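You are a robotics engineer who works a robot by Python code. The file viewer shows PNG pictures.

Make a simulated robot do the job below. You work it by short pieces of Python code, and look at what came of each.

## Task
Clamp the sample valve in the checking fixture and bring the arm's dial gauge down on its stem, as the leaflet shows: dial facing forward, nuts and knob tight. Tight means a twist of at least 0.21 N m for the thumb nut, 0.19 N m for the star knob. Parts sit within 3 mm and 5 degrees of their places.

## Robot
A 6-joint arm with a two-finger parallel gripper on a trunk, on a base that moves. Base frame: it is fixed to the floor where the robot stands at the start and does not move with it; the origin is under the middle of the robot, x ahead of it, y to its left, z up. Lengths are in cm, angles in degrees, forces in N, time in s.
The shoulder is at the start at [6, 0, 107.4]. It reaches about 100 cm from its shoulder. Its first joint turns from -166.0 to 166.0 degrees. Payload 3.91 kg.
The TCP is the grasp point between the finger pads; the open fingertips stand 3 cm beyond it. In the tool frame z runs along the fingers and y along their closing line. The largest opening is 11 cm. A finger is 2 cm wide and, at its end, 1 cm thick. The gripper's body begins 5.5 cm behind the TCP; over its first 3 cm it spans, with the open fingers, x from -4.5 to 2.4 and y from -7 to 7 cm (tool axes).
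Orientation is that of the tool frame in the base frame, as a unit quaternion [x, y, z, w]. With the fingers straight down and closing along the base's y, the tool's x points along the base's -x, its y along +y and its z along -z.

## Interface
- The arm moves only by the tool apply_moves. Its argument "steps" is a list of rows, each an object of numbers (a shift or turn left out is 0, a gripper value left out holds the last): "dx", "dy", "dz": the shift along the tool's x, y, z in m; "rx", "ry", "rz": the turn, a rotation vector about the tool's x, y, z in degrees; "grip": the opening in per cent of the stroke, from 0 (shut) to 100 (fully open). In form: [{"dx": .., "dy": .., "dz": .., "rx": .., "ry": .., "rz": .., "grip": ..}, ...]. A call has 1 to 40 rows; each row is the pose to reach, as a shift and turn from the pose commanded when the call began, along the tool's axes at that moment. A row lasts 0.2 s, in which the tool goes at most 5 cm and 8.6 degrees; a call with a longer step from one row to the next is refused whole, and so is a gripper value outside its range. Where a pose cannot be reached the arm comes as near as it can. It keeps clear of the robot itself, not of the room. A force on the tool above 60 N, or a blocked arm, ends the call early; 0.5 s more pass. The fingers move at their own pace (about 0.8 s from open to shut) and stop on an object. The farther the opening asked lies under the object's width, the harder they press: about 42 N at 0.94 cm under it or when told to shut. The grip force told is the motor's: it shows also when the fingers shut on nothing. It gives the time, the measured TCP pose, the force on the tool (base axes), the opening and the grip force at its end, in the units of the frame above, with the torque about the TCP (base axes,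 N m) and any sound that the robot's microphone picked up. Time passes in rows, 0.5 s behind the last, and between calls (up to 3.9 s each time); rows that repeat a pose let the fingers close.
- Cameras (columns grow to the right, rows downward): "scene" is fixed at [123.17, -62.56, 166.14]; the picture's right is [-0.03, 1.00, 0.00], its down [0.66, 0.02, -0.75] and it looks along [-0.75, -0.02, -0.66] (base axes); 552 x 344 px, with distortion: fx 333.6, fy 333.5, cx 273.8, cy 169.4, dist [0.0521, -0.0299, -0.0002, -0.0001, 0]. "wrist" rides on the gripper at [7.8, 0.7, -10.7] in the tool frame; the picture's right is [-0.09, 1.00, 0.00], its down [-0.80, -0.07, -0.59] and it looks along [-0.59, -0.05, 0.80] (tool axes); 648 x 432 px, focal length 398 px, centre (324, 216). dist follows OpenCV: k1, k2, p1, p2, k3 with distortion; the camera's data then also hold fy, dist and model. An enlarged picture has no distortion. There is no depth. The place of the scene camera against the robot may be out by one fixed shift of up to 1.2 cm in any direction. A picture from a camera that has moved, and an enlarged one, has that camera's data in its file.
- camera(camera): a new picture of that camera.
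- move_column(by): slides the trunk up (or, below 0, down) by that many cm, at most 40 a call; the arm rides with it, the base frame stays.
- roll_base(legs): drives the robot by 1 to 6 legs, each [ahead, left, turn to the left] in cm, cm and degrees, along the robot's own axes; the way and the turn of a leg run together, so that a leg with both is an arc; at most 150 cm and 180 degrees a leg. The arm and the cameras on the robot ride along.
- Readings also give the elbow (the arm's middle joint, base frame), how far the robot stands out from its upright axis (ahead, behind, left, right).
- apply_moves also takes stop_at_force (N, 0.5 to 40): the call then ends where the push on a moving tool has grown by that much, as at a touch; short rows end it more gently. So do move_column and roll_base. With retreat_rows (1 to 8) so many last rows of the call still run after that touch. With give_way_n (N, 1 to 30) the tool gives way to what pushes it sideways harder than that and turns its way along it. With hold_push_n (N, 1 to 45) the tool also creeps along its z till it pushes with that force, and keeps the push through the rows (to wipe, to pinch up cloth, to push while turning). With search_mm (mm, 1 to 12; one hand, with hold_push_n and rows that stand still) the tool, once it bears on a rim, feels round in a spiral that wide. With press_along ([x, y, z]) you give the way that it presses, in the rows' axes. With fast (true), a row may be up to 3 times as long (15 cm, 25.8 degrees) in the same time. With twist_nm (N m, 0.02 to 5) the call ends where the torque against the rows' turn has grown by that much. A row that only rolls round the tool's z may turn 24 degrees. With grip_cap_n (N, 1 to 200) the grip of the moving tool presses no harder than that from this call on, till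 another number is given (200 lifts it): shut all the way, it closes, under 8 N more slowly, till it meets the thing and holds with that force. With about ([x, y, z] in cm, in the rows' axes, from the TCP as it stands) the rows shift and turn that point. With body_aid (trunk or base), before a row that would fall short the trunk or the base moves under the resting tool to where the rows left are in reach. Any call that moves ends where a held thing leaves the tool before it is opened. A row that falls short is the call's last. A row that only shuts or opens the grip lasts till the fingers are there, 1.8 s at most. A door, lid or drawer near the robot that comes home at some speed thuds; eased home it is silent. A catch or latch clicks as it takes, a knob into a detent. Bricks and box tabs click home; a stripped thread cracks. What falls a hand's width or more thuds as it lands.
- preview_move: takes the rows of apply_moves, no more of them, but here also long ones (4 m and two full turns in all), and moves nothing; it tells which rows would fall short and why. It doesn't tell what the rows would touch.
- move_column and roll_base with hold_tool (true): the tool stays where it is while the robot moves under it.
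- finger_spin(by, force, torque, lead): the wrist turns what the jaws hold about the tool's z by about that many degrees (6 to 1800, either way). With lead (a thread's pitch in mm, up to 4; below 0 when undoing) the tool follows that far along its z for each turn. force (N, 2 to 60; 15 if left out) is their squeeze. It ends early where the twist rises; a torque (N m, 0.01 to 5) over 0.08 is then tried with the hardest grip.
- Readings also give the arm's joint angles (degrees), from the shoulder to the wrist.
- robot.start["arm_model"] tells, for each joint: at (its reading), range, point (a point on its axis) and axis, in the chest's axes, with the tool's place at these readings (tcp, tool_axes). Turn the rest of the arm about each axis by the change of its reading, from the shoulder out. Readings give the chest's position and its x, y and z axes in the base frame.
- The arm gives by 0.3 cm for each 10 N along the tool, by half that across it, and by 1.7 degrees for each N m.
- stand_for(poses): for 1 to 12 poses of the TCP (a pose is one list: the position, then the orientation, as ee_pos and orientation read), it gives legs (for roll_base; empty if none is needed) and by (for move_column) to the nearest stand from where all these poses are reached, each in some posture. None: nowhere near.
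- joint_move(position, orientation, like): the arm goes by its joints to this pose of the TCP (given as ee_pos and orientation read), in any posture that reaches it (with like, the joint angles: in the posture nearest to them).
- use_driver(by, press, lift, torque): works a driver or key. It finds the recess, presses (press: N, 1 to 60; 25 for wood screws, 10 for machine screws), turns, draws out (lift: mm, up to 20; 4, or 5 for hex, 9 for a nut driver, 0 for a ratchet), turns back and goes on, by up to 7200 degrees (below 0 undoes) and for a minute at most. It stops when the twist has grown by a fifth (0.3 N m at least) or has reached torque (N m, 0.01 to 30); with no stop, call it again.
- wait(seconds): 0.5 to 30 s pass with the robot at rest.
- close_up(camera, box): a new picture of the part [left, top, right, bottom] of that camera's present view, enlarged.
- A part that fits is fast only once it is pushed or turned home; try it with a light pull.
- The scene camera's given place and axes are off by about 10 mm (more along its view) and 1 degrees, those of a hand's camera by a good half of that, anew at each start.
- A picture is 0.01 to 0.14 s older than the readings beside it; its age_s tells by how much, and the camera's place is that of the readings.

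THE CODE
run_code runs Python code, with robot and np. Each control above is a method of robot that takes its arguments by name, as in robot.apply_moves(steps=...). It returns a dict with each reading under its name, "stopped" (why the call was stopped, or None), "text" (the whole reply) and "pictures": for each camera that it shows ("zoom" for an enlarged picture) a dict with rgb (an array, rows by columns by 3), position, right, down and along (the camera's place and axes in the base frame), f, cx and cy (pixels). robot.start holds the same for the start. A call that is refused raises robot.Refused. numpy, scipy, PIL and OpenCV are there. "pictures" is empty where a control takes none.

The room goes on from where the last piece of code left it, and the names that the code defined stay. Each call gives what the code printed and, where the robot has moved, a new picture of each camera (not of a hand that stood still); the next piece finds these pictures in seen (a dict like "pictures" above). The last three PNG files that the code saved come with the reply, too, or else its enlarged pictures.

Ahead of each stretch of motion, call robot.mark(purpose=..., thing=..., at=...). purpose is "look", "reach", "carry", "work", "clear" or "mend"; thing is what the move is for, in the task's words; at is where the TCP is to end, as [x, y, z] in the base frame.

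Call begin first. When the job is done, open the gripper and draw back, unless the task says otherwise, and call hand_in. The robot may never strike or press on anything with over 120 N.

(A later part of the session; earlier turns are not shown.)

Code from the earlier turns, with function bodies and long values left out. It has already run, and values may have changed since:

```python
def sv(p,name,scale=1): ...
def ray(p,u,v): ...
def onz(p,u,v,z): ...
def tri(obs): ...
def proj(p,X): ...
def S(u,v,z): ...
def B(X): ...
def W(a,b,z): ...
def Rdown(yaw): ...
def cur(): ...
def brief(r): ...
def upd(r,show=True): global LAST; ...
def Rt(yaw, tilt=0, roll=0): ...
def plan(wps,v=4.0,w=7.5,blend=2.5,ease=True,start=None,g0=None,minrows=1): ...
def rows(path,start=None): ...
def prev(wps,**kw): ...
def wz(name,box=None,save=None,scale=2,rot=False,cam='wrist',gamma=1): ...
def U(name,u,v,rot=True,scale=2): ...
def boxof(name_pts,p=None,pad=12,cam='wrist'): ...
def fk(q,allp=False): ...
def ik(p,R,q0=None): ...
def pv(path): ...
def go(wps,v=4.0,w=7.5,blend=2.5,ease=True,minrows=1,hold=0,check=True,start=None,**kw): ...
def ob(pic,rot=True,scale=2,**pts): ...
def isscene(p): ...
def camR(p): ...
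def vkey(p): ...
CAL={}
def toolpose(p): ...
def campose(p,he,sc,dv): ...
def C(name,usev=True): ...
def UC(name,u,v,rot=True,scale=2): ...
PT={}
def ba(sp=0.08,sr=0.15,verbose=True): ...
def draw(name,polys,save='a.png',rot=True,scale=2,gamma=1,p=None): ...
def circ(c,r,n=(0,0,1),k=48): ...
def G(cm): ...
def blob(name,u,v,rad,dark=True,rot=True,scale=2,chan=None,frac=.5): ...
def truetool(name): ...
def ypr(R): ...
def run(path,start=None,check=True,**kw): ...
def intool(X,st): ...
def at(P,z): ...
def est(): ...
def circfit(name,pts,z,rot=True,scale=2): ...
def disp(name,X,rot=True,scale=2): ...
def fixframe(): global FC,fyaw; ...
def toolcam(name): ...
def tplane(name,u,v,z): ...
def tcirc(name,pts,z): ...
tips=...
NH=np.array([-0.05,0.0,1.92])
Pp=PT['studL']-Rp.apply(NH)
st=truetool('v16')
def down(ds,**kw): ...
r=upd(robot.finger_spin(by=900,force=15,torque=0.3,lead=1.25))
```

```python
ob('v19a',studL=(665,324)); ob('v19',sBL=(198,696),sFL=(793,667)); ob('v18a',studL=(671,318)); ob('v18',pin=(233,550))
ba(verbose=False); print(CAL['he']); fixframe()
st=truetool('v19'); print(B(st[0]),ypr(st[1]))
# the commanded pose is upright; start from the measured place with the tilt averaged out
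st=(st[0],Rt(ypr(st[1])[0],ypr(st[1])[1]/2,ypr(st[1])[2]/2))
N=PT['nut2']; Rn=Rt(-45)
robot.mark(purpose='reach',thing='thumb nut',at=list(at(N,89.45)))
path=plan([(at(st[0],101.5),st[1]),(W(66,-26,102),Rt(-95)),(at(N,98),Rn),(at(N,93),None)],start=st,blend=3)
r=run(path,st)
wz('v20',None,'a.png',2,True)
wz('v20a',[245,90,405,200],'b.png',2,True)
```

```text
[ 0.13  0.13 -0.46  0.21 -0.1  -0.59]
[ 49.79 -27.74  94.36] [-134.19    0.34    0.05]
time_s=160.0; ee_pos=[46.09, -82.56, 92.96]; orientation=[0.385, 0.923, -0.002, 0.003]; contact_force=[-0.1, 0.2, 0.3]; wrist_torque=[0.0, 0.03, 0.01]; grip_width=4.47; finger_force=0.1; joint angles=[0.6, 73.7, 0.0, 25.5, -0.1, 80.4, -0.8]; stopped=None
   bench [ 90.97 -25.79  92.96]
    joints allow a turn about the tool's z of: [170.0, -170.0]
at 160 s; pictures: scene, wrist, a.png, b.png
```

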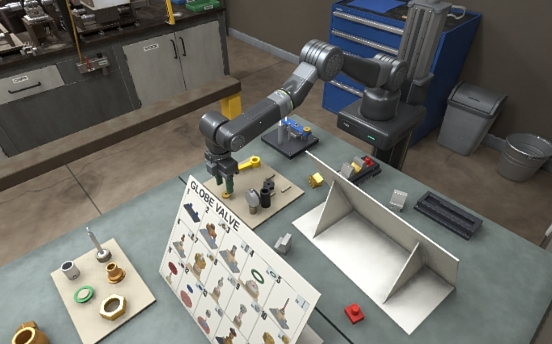

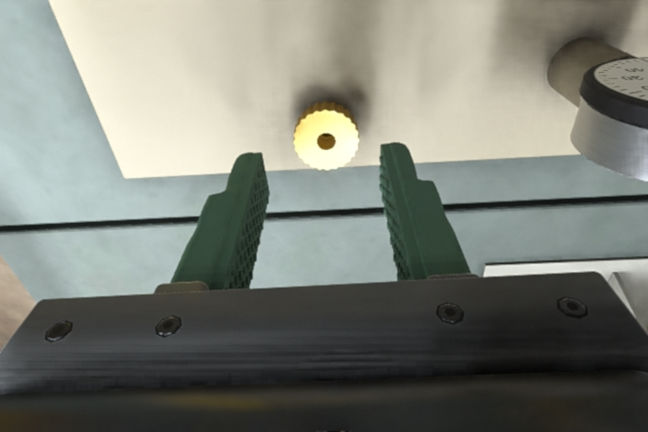

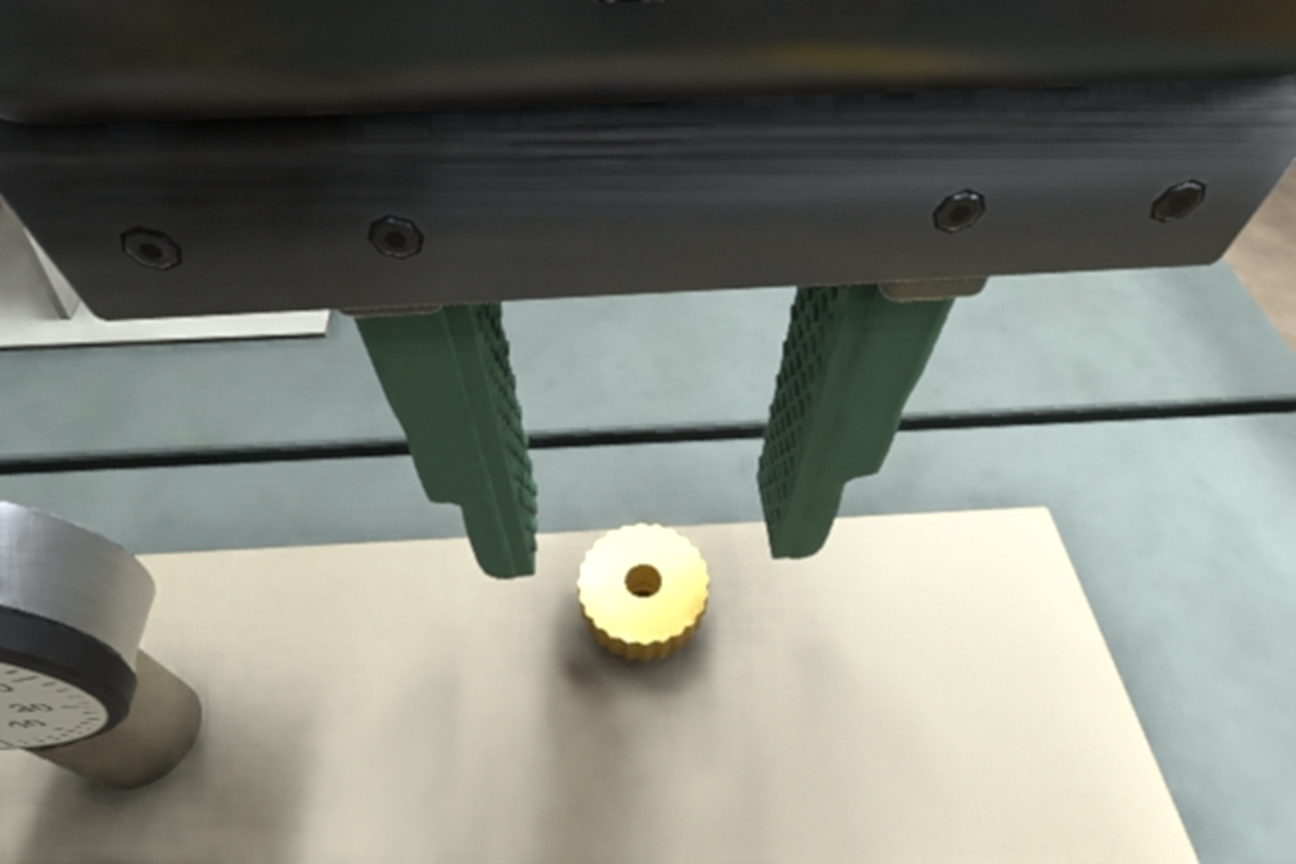

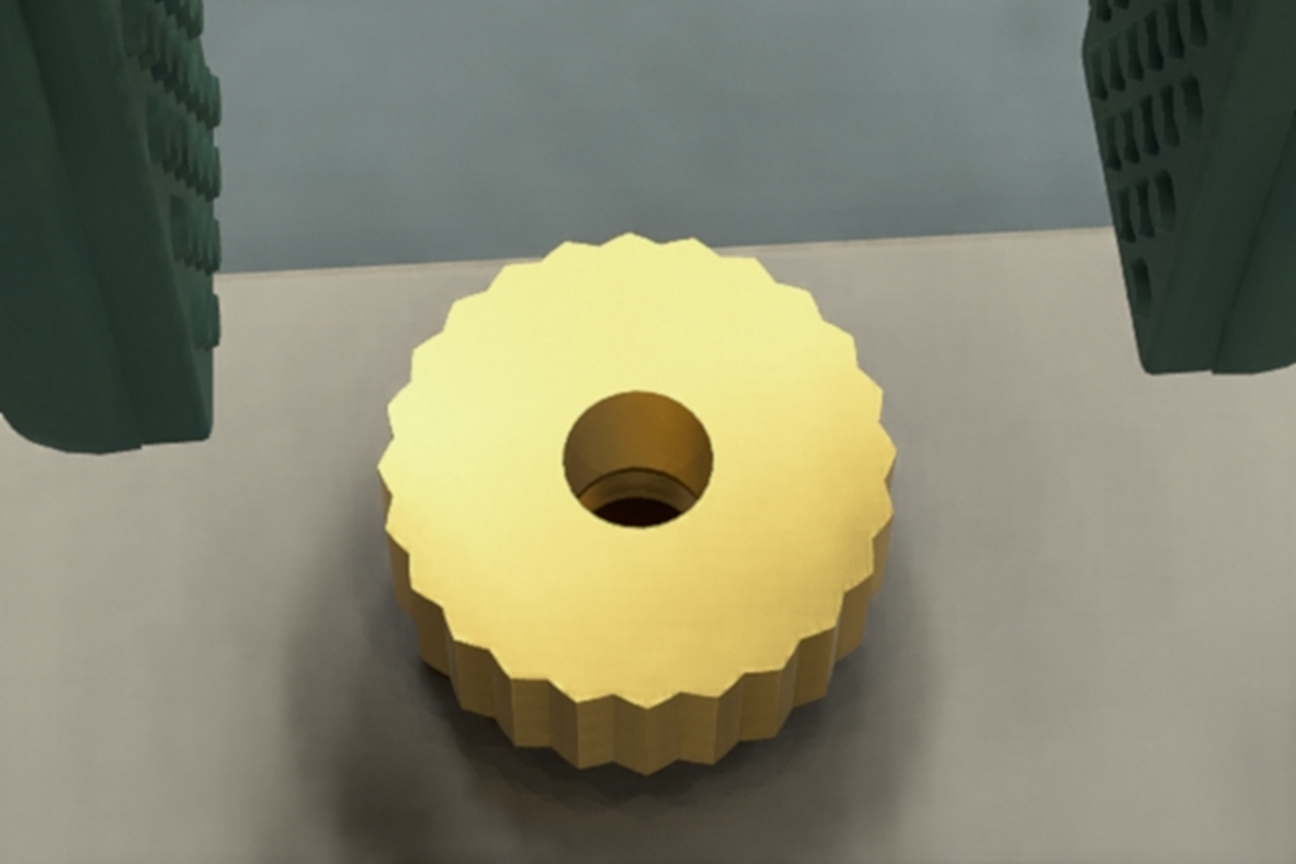

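```python
ob('v20a',nut2=(638,459)); ba(verbose=False); fixframe()
st=truetool('v20'); N=PT['nut2']; print(B(st[0]),ypr(st[1]),B(N))
st=(st[0],Rt(ypr(st[1])[0],ypr(st[1])[1]*.7,ypr(st[1])[2]*.7))
Pg=at(N,N[2]+1.95); Rg=Rt(-45)
path=plan([(Pg+[0,0,2],Rg),(Pg,Rg)],v=2.0,start=st)+[(Pg,Rg,0)]
robot.mark(purpose='reach',thing='thumb nut',at=list(Pg))
r=run(path,st)
wz('v21a',[245,120,405,230],'a.png',2,True)
assert 2.7<r['grip_width']<3.0
st=(Pg,Rg); Rp=Rt(30); Pp=PT['studR']
robot.mark(purpose='carry',thing='thumb nut',at=list(at(Pp,94.9)))
path=plan([(at(Pg,94),Rg),(W(66,-37,101),Rt(0)),(at(Pp,101),Rp),(at(Pp,96.6),None)],start=st,blend=3)
r=run(path,st)
wz('v22',None,'b.png',2,True)
wz('v22a',[245,120,405,230],'c.png',2,True)
```

```text
[ 90.87 -25.74  93.02] [-45.07   0.33  -0.14] [ 90.81 -25.62  87.52]
time_s=162.6; ee_pos=[46.12, -82.24, 89.6]; orientation=[0.384, 0.923, 0.0, -0.004]; contact_force=[0.2, 0.1, -0.1]; wrist_torque=[-0.02, -0.01, -0.02]; grip_width=2.83; finger_force=42.2; joint angles=[0.6, 76.1, 0.0, 25.7, -0.1, 78.4, -0.7]; stopped=None
   bench [ 90.76 -25.54  89.6 ]
    joints allow a turn about the tool's z of: [170.0, -170.0]
time_s=166.6; ee_pos=[7.63, -62.47, 96.75]; orientation=[-0.257, 0.966, 0.001, -0.001]; contact_force=[0.0, 0.1, -0.9]; wrist_torque=[0.0, -0.04, -0.02]; grip_width=2.83; finger_force=42.1; joint angles=[21.9, 30.9, 0.0, 105.7, -0.2, 43.4, -96.9]; stopped=None
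   bench [ 49.57 -38.78  96.75]
    joints allow a turn about the tool's z of: [270.0, -70.0]
at 167 s; pictures: scene, wrist, a.png, b.png, c.png
```

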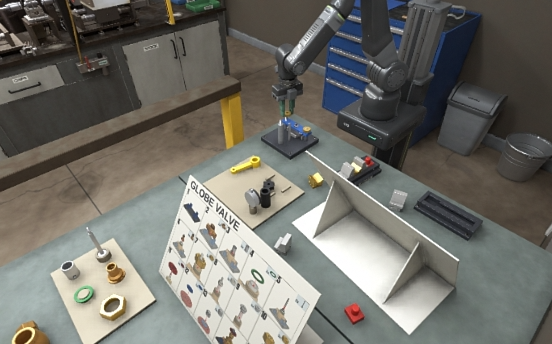

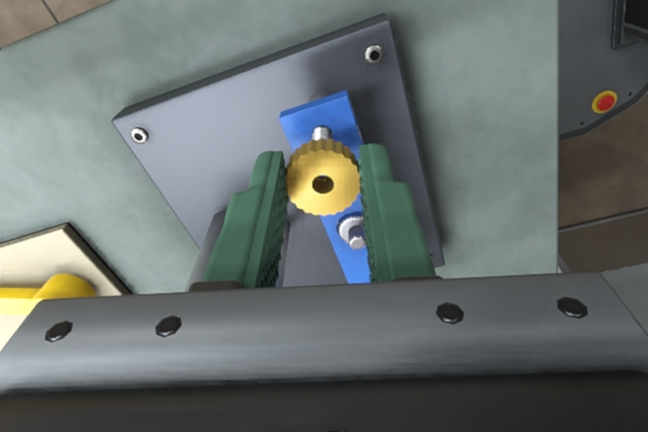

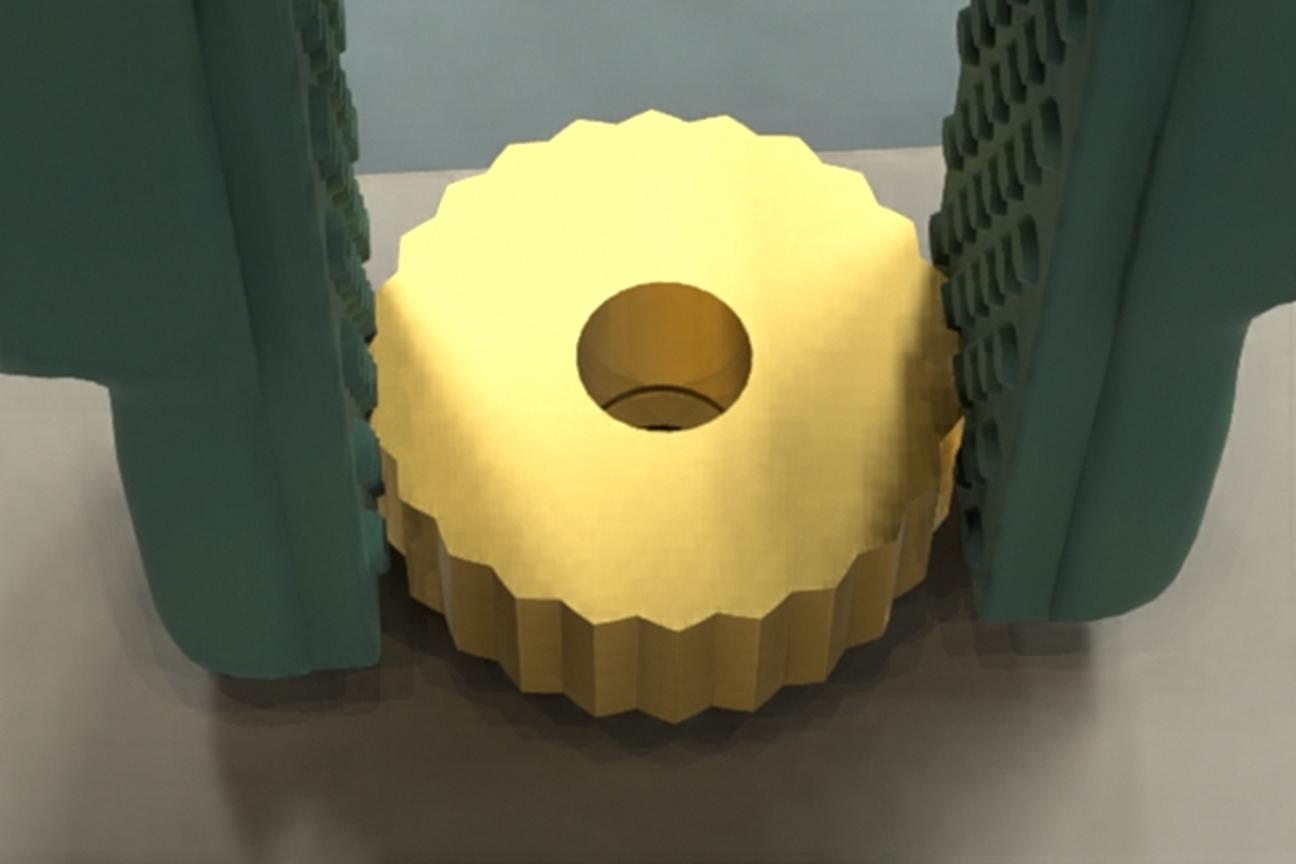

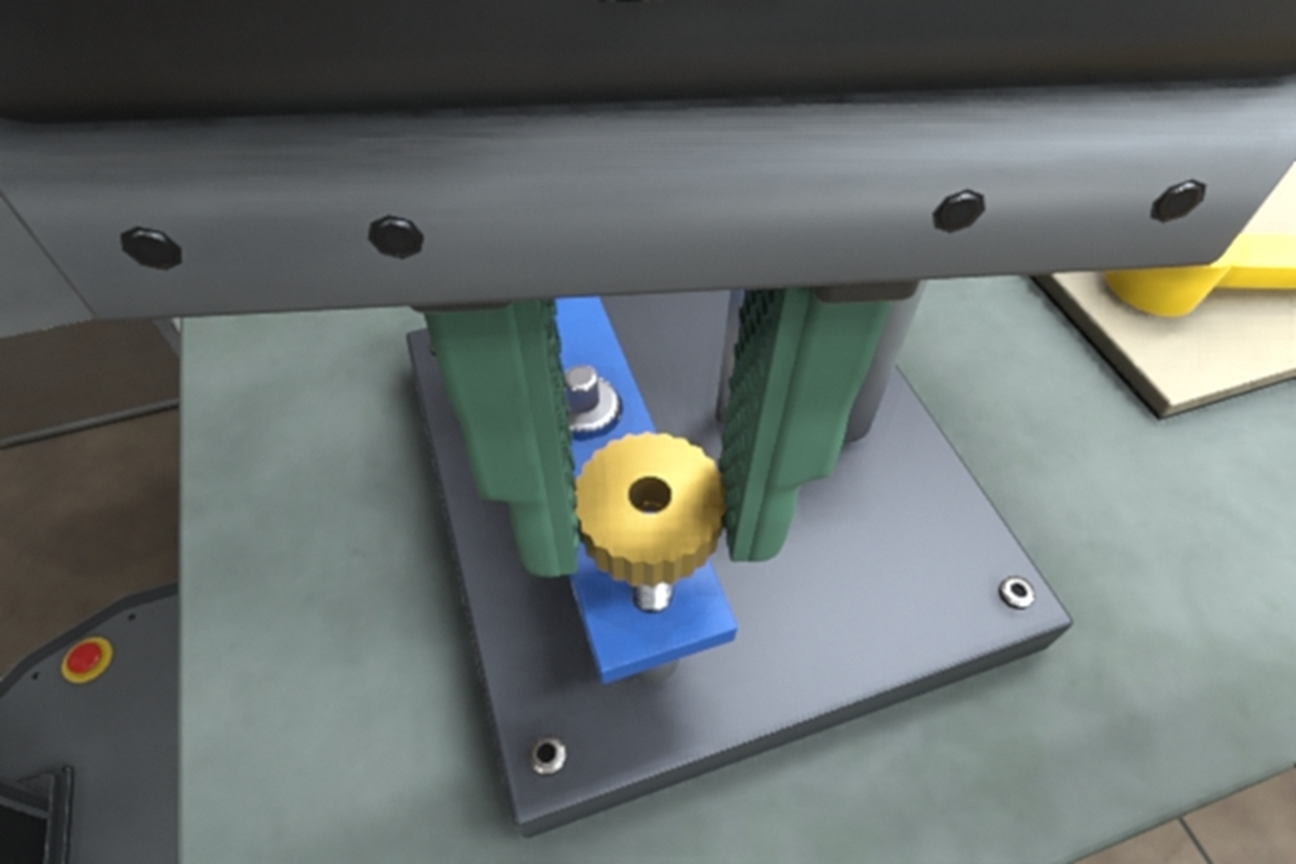

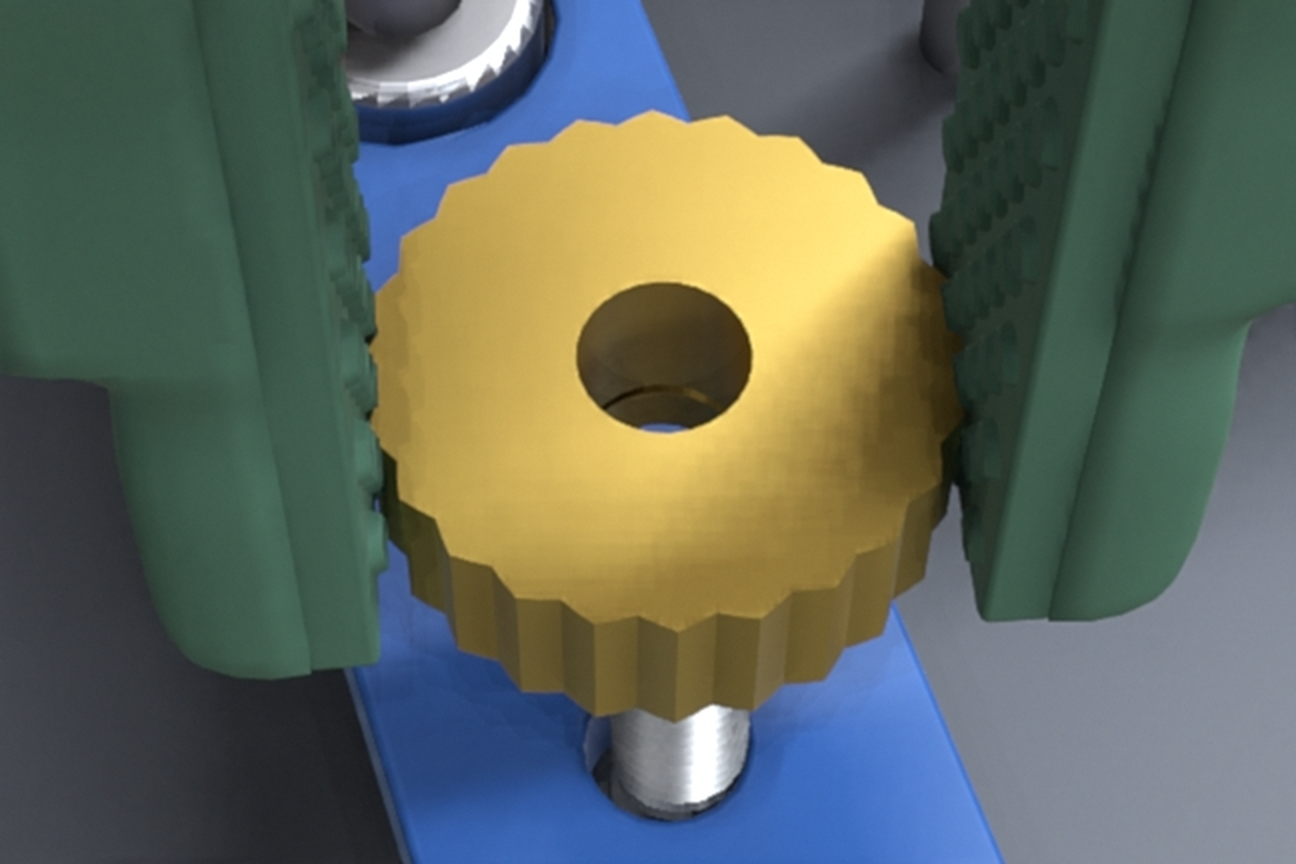

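```python
def autoscrews(tag,names=('sFL','sFR','sBL','sBR')):
    full=wz(tag); P=C(tag)
    for n in names:
        u=proj(P,PT[n]); nm=tag+n
        x0=min(max(u[0]-54,0),648-108); y0=min(max(u[1]-36,0),432-72)
        wz(nm,[x0,y0,x0+108,y0+72]); q=C(nm); d=(PT[n]-q['position'])@q['along']; rad=0.36/d*q['f']*2
        a=disp(nm,PT[n]); b=blob(nm,*a,rad); b=blob(nm,*b[0],rad); print(n,np.round(a),b,'expected size',round(rad/0.36*0.46))
        ob(nm,**{n:b[0]})
autoscrews('v22',('sFR','sBR')); ob('v22',stem4=(583,375))
ba(verbose=False); fixframe()
tips2=[(652,110),(727,115),(798,137),(862,172),(914,222),(578,120),(507,145),(449,184),(402,237),(678,631),(595,625),(761,618),(517,599),(838,586),(452,555)]
for z in (2.0,2.1,2.2): print(tcirc('v22a',tips2,z)[:2],tplane('v22a',664,357,z))
print('nut1 again',[tcirc('v15a',tips,z)[:2] for z in (1.9,)])
st=truetool('v22'); print(B(st[0]),ypr(st[1]),'stud',B(PT['studR']), 'stud in tool',intool(PT['studR'],st),'stem',B(onz(*UC('v22',583,375),92.35)))
```

```text
sFR [641. 433.] ((638.7, 415.2), array([121.95, 132.9 ])) expected size 112
sBR [650. 432.] ((653.4, 420.1), array([ 86.77, 118.49])) expected size 99
(array([-0.04,  0.01,  2.  ]), np.float64(1.493293008484214)) [-0.03  0.01  2.  ]
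(array([-0.1, -0. ,  2.1]), np.float64(1.5047242448897398)) [-0.09  0.    2.1 ]
(array([-0.16, -0.01,  2.2 ]), np.float64(1.5161554812952671)) [-0.15 -0.    2.2 ]
nut1 again [(array([-0.04,  0.  ,  1.9 ]), np.float64(1.4939210601419048))]
[ 49.59 -38.59  96.71] [29.85 -0.19 -0.04] stud [ 49.6  -38.89  92.77] stud in tool [ 0.28 -0.09  3.94] stem [ 49.73 -33.35  92.35]
at 167 s; pictures: 192_zoom.png, 193_zoom.png
```

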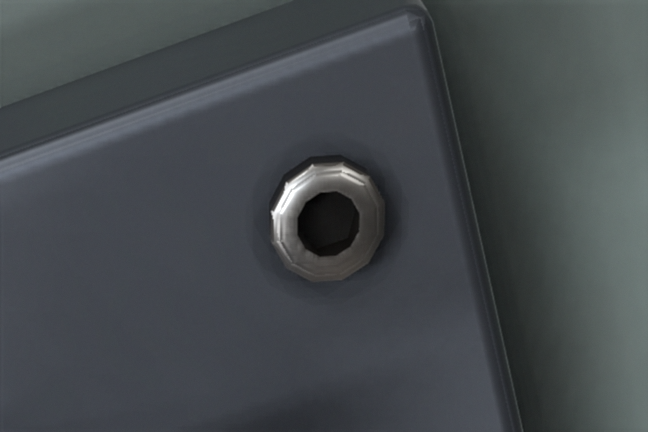

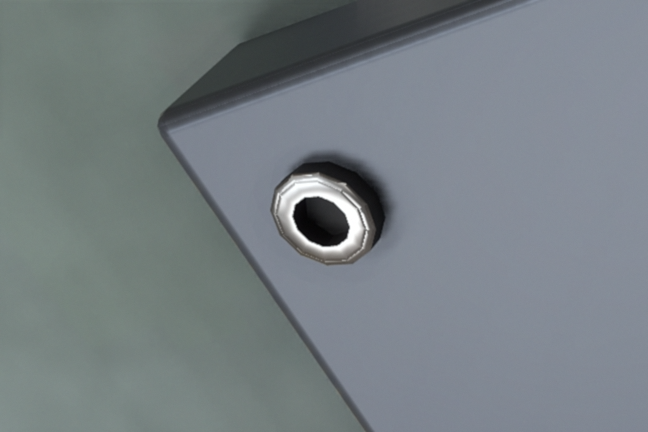

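```python
def reld(dx,dy,ds,**kw): return upd(robot.apply_moves(steps=[dict(dx=dx/100,dy=dy/100,dz=float(d)/100) for d in ds],**kw))
robot.mark(purpose='carry',thing='thumb nut',at=list(at(PT['studR'],94.95)))
r=reld(0.32,-0.09,[0.05,0.2,0.4,0.6,0.8,1.05,1.3,1.5,1.65,1.75,1.85,1.95,2.05,2.15],stop_at_force=5)
wz('v23',None,'a.png',2,True)
wz('v23a',[245,120,405,230],'b.png',2,True)
```

```text
time_s=169.3; ee_pos=[7.52, -62.69, 95.05]; orientation=[-0.257, 0.966, 0.0, 0.0]; contact_force=[1.6, -0.5, -0.8]; wrist_torque=[-0.06, -0.03, -0.04]; grip_width=2.83; finger_force=41.6; joint angles=[22.4, 33.1, 0.0, 106.1, -0.2, 40.7, -97.4]; stopped=stopped in row 11: the force on the tool changed by as much as was asked; the commanded pose now lies on the row's line, as far along as the tool got
   bench [ 49.65 -39.01  95.05]
    joints allow a turn about the tool's z of: [270.0, -70.0] | stopped in row 11: the force on the tool changed by as much as was asked; the commanded pose now lies on the row's line, as far along as the tool got
at 169 s; pictures: scene, wrist, a.png, b.png
```

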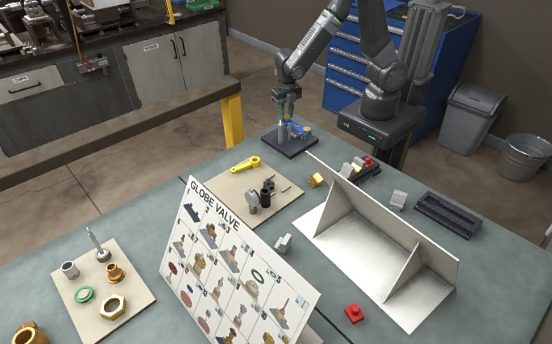

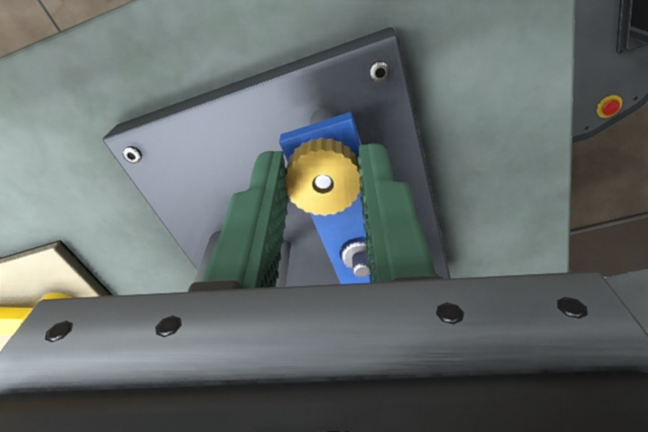

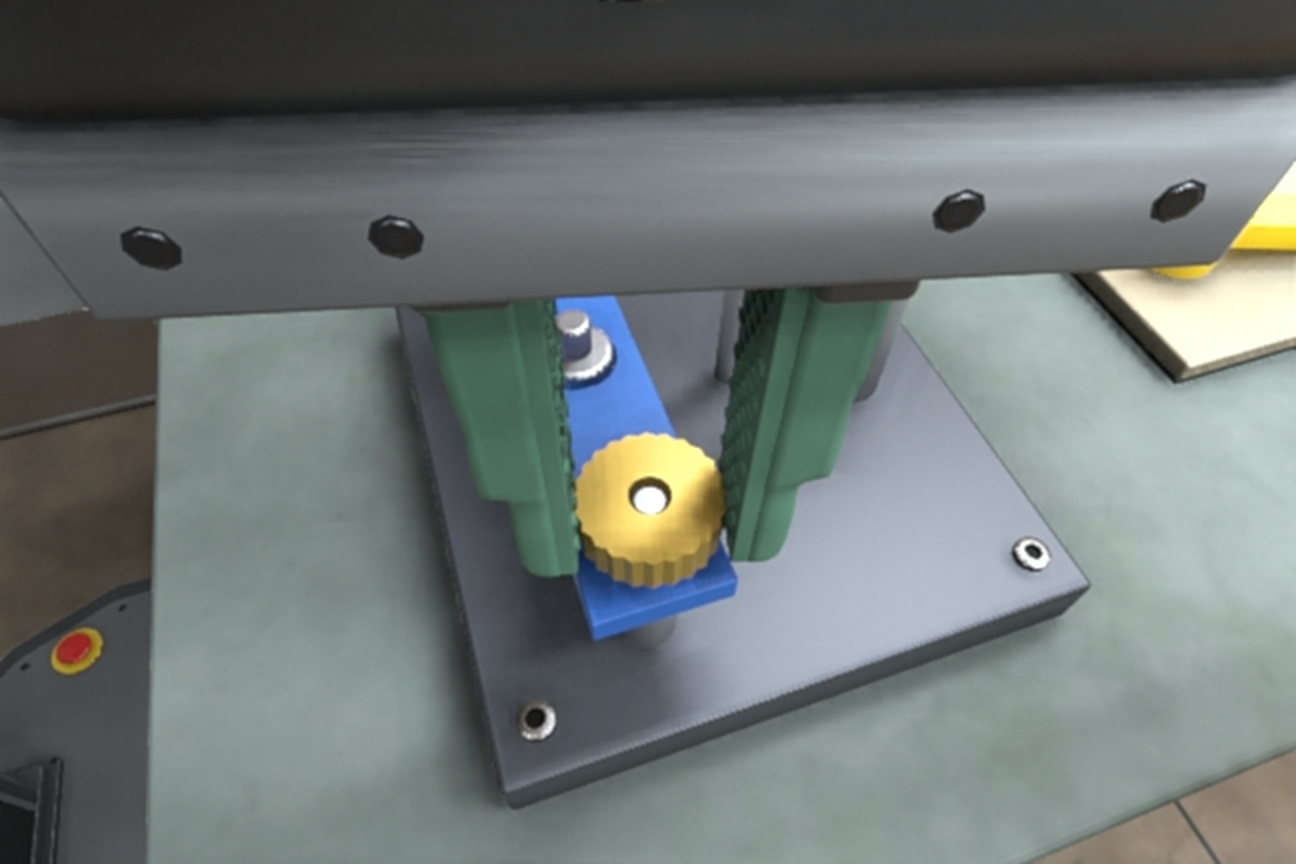

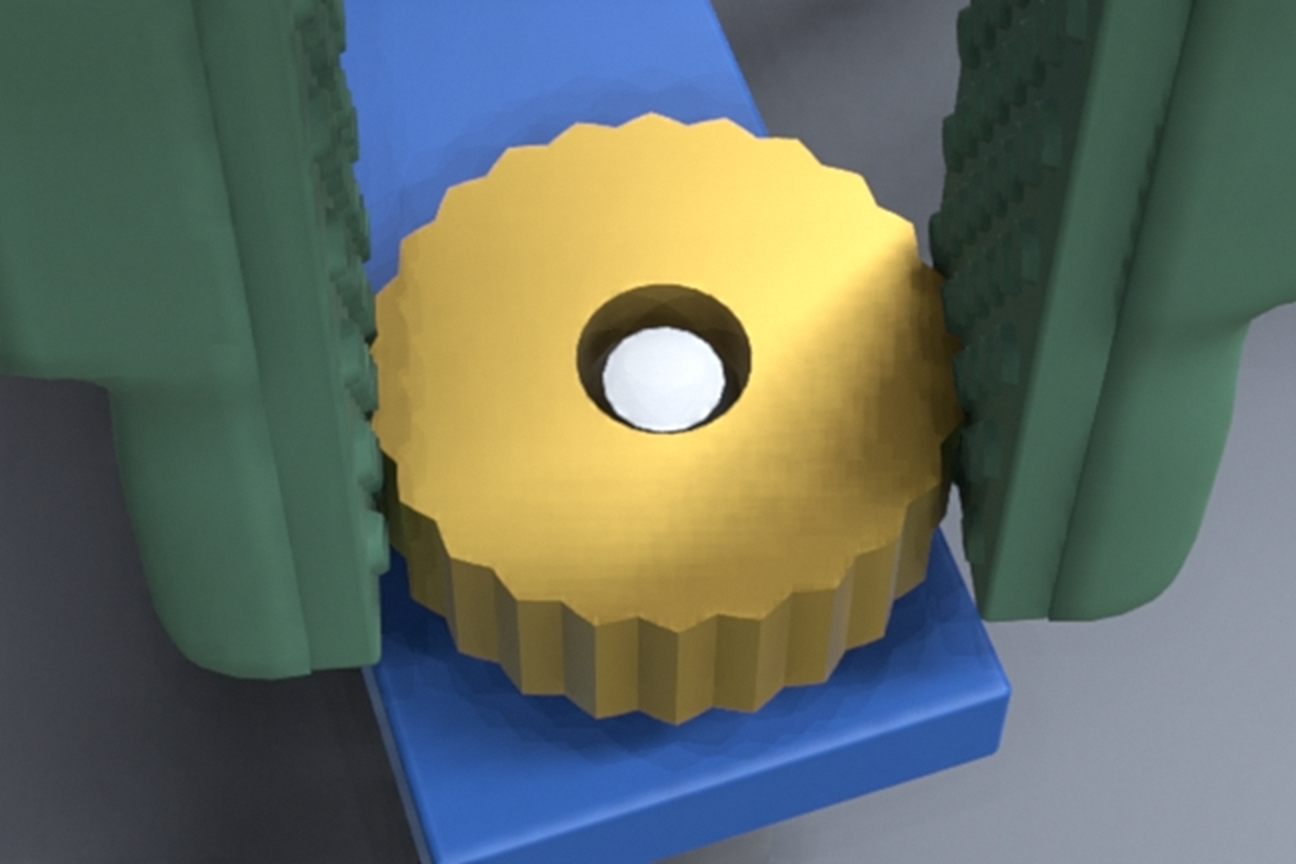

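```python
robot.mark(purpose='work',thing='thumb nut',at=list(at(PT['studR'],94.45)))
r=upd(robot.finger_spin(by=1800,force=15,torque=0.3,lead=1.25))
if r['stopped'] is None:
    r=upd(robot.finger_spin(by=900,force=15,torque=0.3,lead=1.25))
wz('v24',None,'a.png',2,True)
wz('v24a',[245,120,405,230],'b.png',2,True)
wz('fx',[245,105,337,163],'c.png',2,False,cam='scene')
```

```text
time_s=230.9; ee_pos=[7.58, -62.53, 94.87]; orientation=[0.937, -0.348, 0.004, -0.003]; contact_force=[0.9, 0.4, 0.2]; wrist_torque=[-0.02, 0.01, -0.01]; grip_width=4.45; finger_force=0.1; joint angles=[22.5, 33.4, 0.0, 106.0, 0.6, 40.5, 152.3]; stopped=None
   bench [ 49.58 -38.86  94.87]
    mean force: [-0.17, -0.07, -0.42] | fingers rolled: 1150.0 | strokes: 7
time_s=266.1; ee_pos=[7.7, -62.61, 94.63]; orientation=[0.997, -0.082, 0.003, -0.003]; contact_force=[-1.0, -0.3, -0.3]; wrist_torque=[0.02, -0.02, 0.03]; grip_width=4.45; finger_force=0.0; joint angles=[22.4, 33.8, 0.0, 105.9, 0.6, 40.5, 121.3]; stopped=the twist at the wrist rose to the torque asked for
   bench [ 49.72 -38.83  94.63]
    mean force: [-0.21, -0.11, -0.57] | fingers rolled: 320.0 | strokes: 4 | stopped: the twist at the wrist rose to the torque asked for
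at 266 s; pictures: scene, wrist, a.png, b.png, c.png
```

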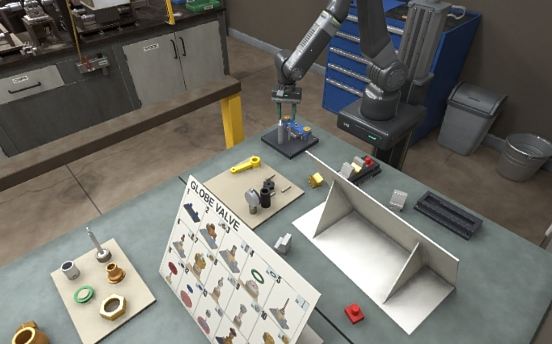

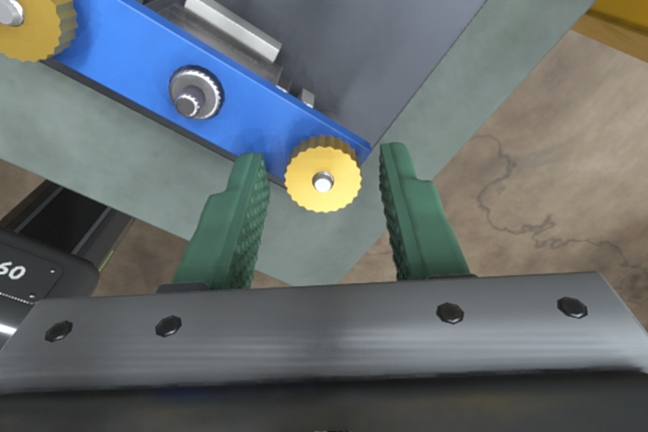

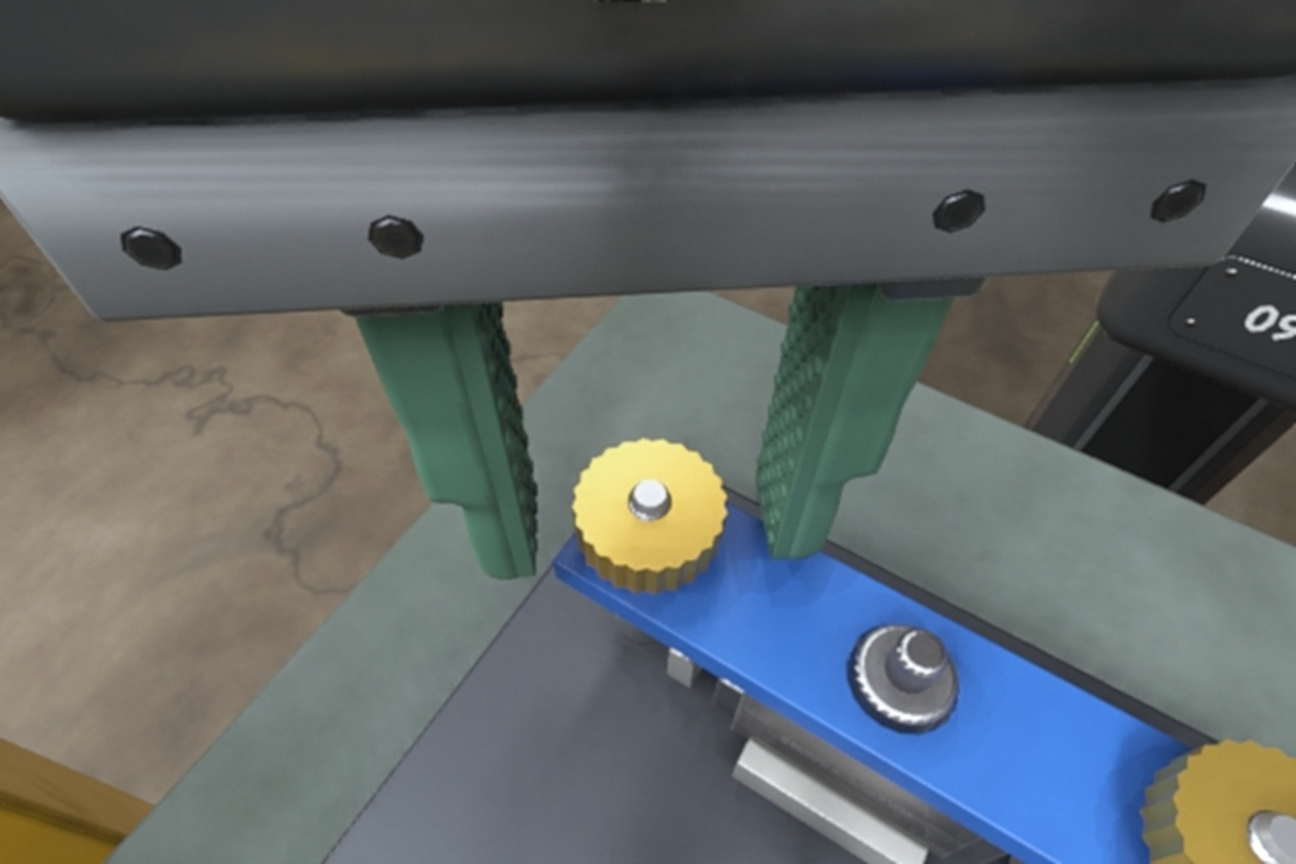

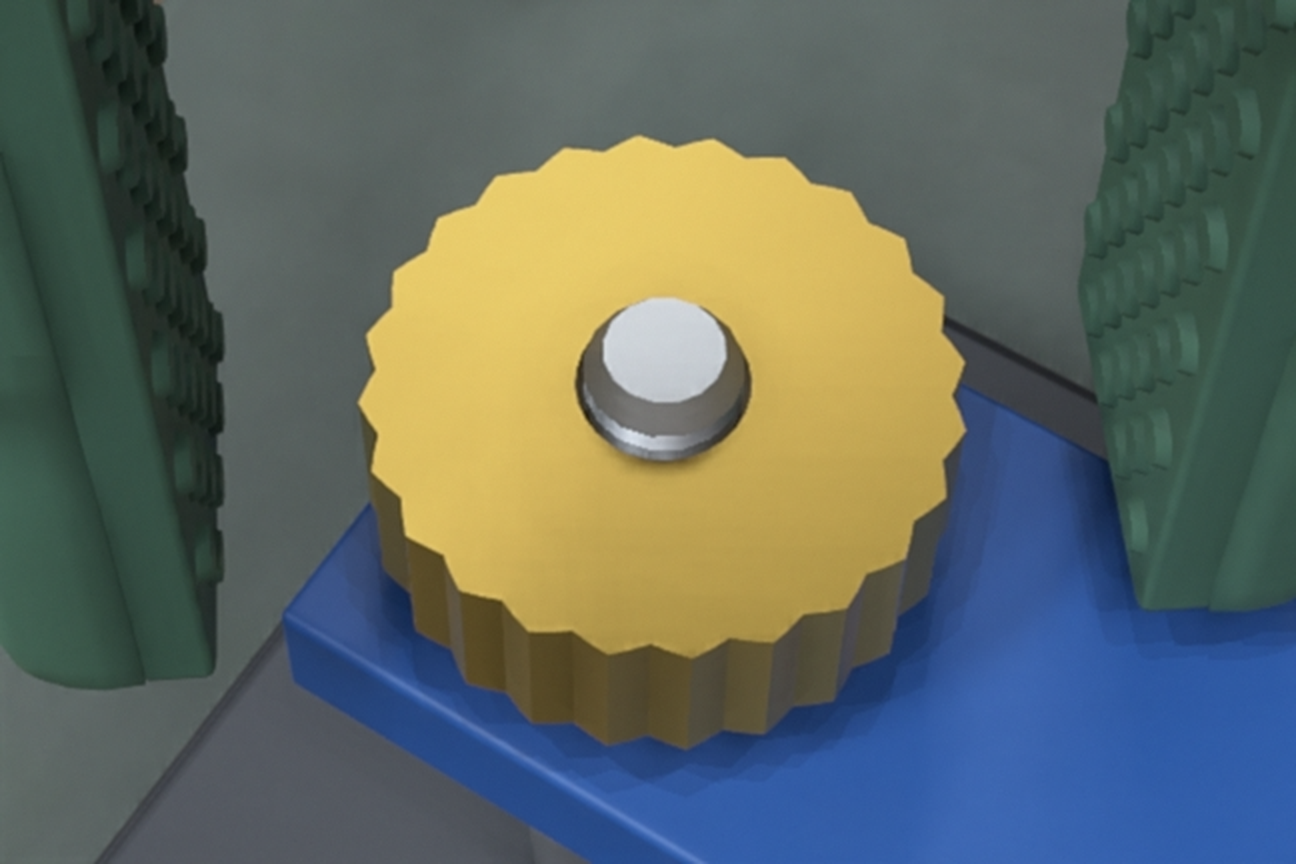

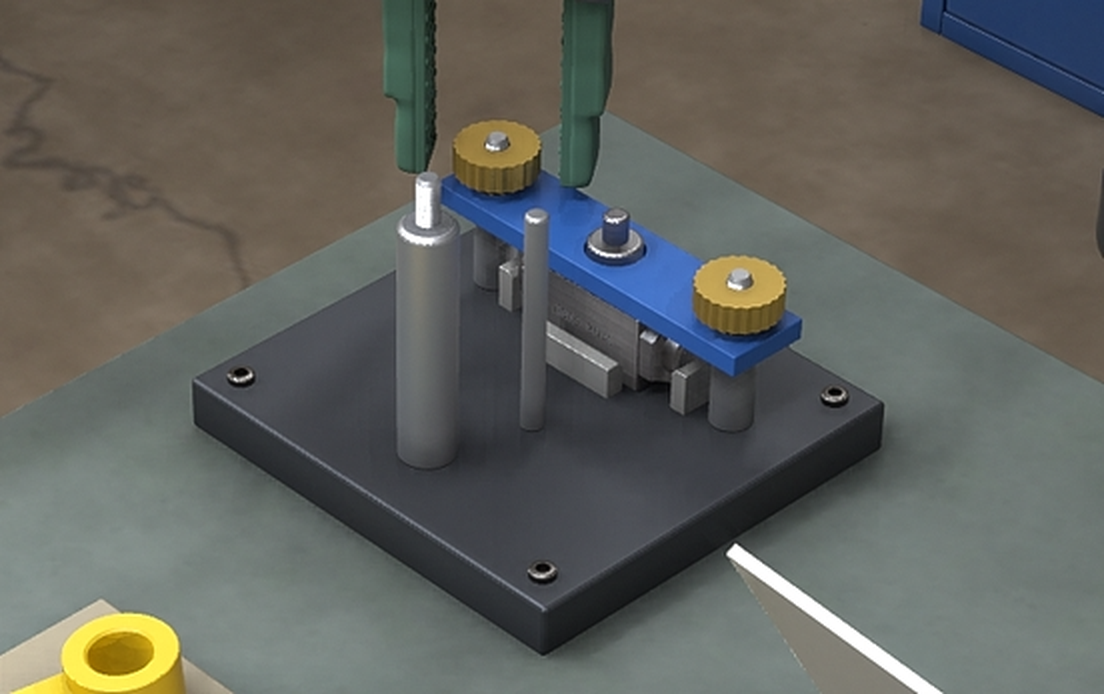

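```python
LC=tri([UC('S0',765,378,False,2.5),UC('leaf',908,357)])[0]; LB=onz(*UC('leaf',880,803),85.5); LL=tri([UC('S0',1147,651,False,2.5),UC('leaf',382,338)])[0]; print(B(LC),B(LB),B(LL))
LP=np.array([LC+(LB-LC)*t for t in np.linspace(0,1,40)]+[LC+(LL-LC)*t for t in np.linspace(0,.5,30)])
def leafclear(path):
    q=None;out=[]
    for p,R,g in path:
        q=ik(p,R,q)[0]; _,_,pts=fk(q,True); wc=p+R.apply([0,0,-20.5]); a5=pts[4]
        ang=np.radians(-45.3-q[0]+90); ax=np.array([np.cos(ang),np.sin(ang),0]); w=wc+6.5*ax
        u=(a5-w)/np.linalg.norm(a5-w); n=np.cross(u,ax); D=LP-w
        e=np.c_[np.maximum(-(D@u)-3.3,0),np.maximum(abs(D@ax)-3.1,0),np.maximum(abs(D@n)-3.4,0)]
        out.append(np.linalg.norm(e,axis=1).min())
    return np.round(out,1),q
st=est(); y=ypr(st[1]); st=(st[0],Rt(y[0],y[1]/2,y[2]/2)); print(y)
SL=PT['sleeve']; Rs=Rt(-47)
path=plan([(at(st[0],102),st[1]),(W(62,-30,103),Rt(-130)),(W(78,-18,103),Rt(-62)),(at(SL,101),Rs),(at(SL,97.3),None)],start=st,blend=3,w=8.3)
print(leafclear(path),leafclear([(at(SL,93.3),Rs,None)]))
robot.mark(purpose='reach',thing='spacer sleeve',at=list(at(SL,93.3)))
r=run(path,st)
wz('v25',None,'a.png',2,True)
wz('v25a',[225,80,425,290],'b.png',2,True)
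wz('hand',[220,70,370,220],'c.png',2,False,cam='scene',gamma=0.7)
```

```text
[ 78.7   -3.12 111.49] [64.05 -1.7  85.5 ] [ 82.69  38.6  111.47]
[170.56  -0.31  -0.36]
(array([35.6, 36.5, 35.9, 34.1, 32.3, 30.6, 28.8, 27. , 25.2, 23.3, 21.3, 19.2, 17.2, 15.3, 13.5, 11.8, 10.4,  9.3,  8.2,  7.1,  5.1,  4.1]), array([-9.07, 59.45,  0.  , 48.11,  0.03, 72.35, 10.63])) (array([1.9]), array([-9.07, 62.19,  0.  , 49.48,  0.03, 68.23, 10.63]))
time_s=271.5; ee_pos=[49.47, -68.96, 97.45]; orientation=[0.399, 0.917, 0.004, 0.0]; contact_force=[0.1, -0.1, 0.3]; wrist_torque=[0.0, -0.02, 0.0]; grip_width=4.45; finger_force=0.0; joint angles=[-9.1, 59.3, 0.0, 48.0, 0.4, 72.7, 10.7]; stopped=None
   bench [ 83.74 -13.78  97.45]
    joints allow a turn about the tool's z of: [160.0, -180.0]
at 272 s; pictures: scene, wrist, a.png, b.png, c.png
```

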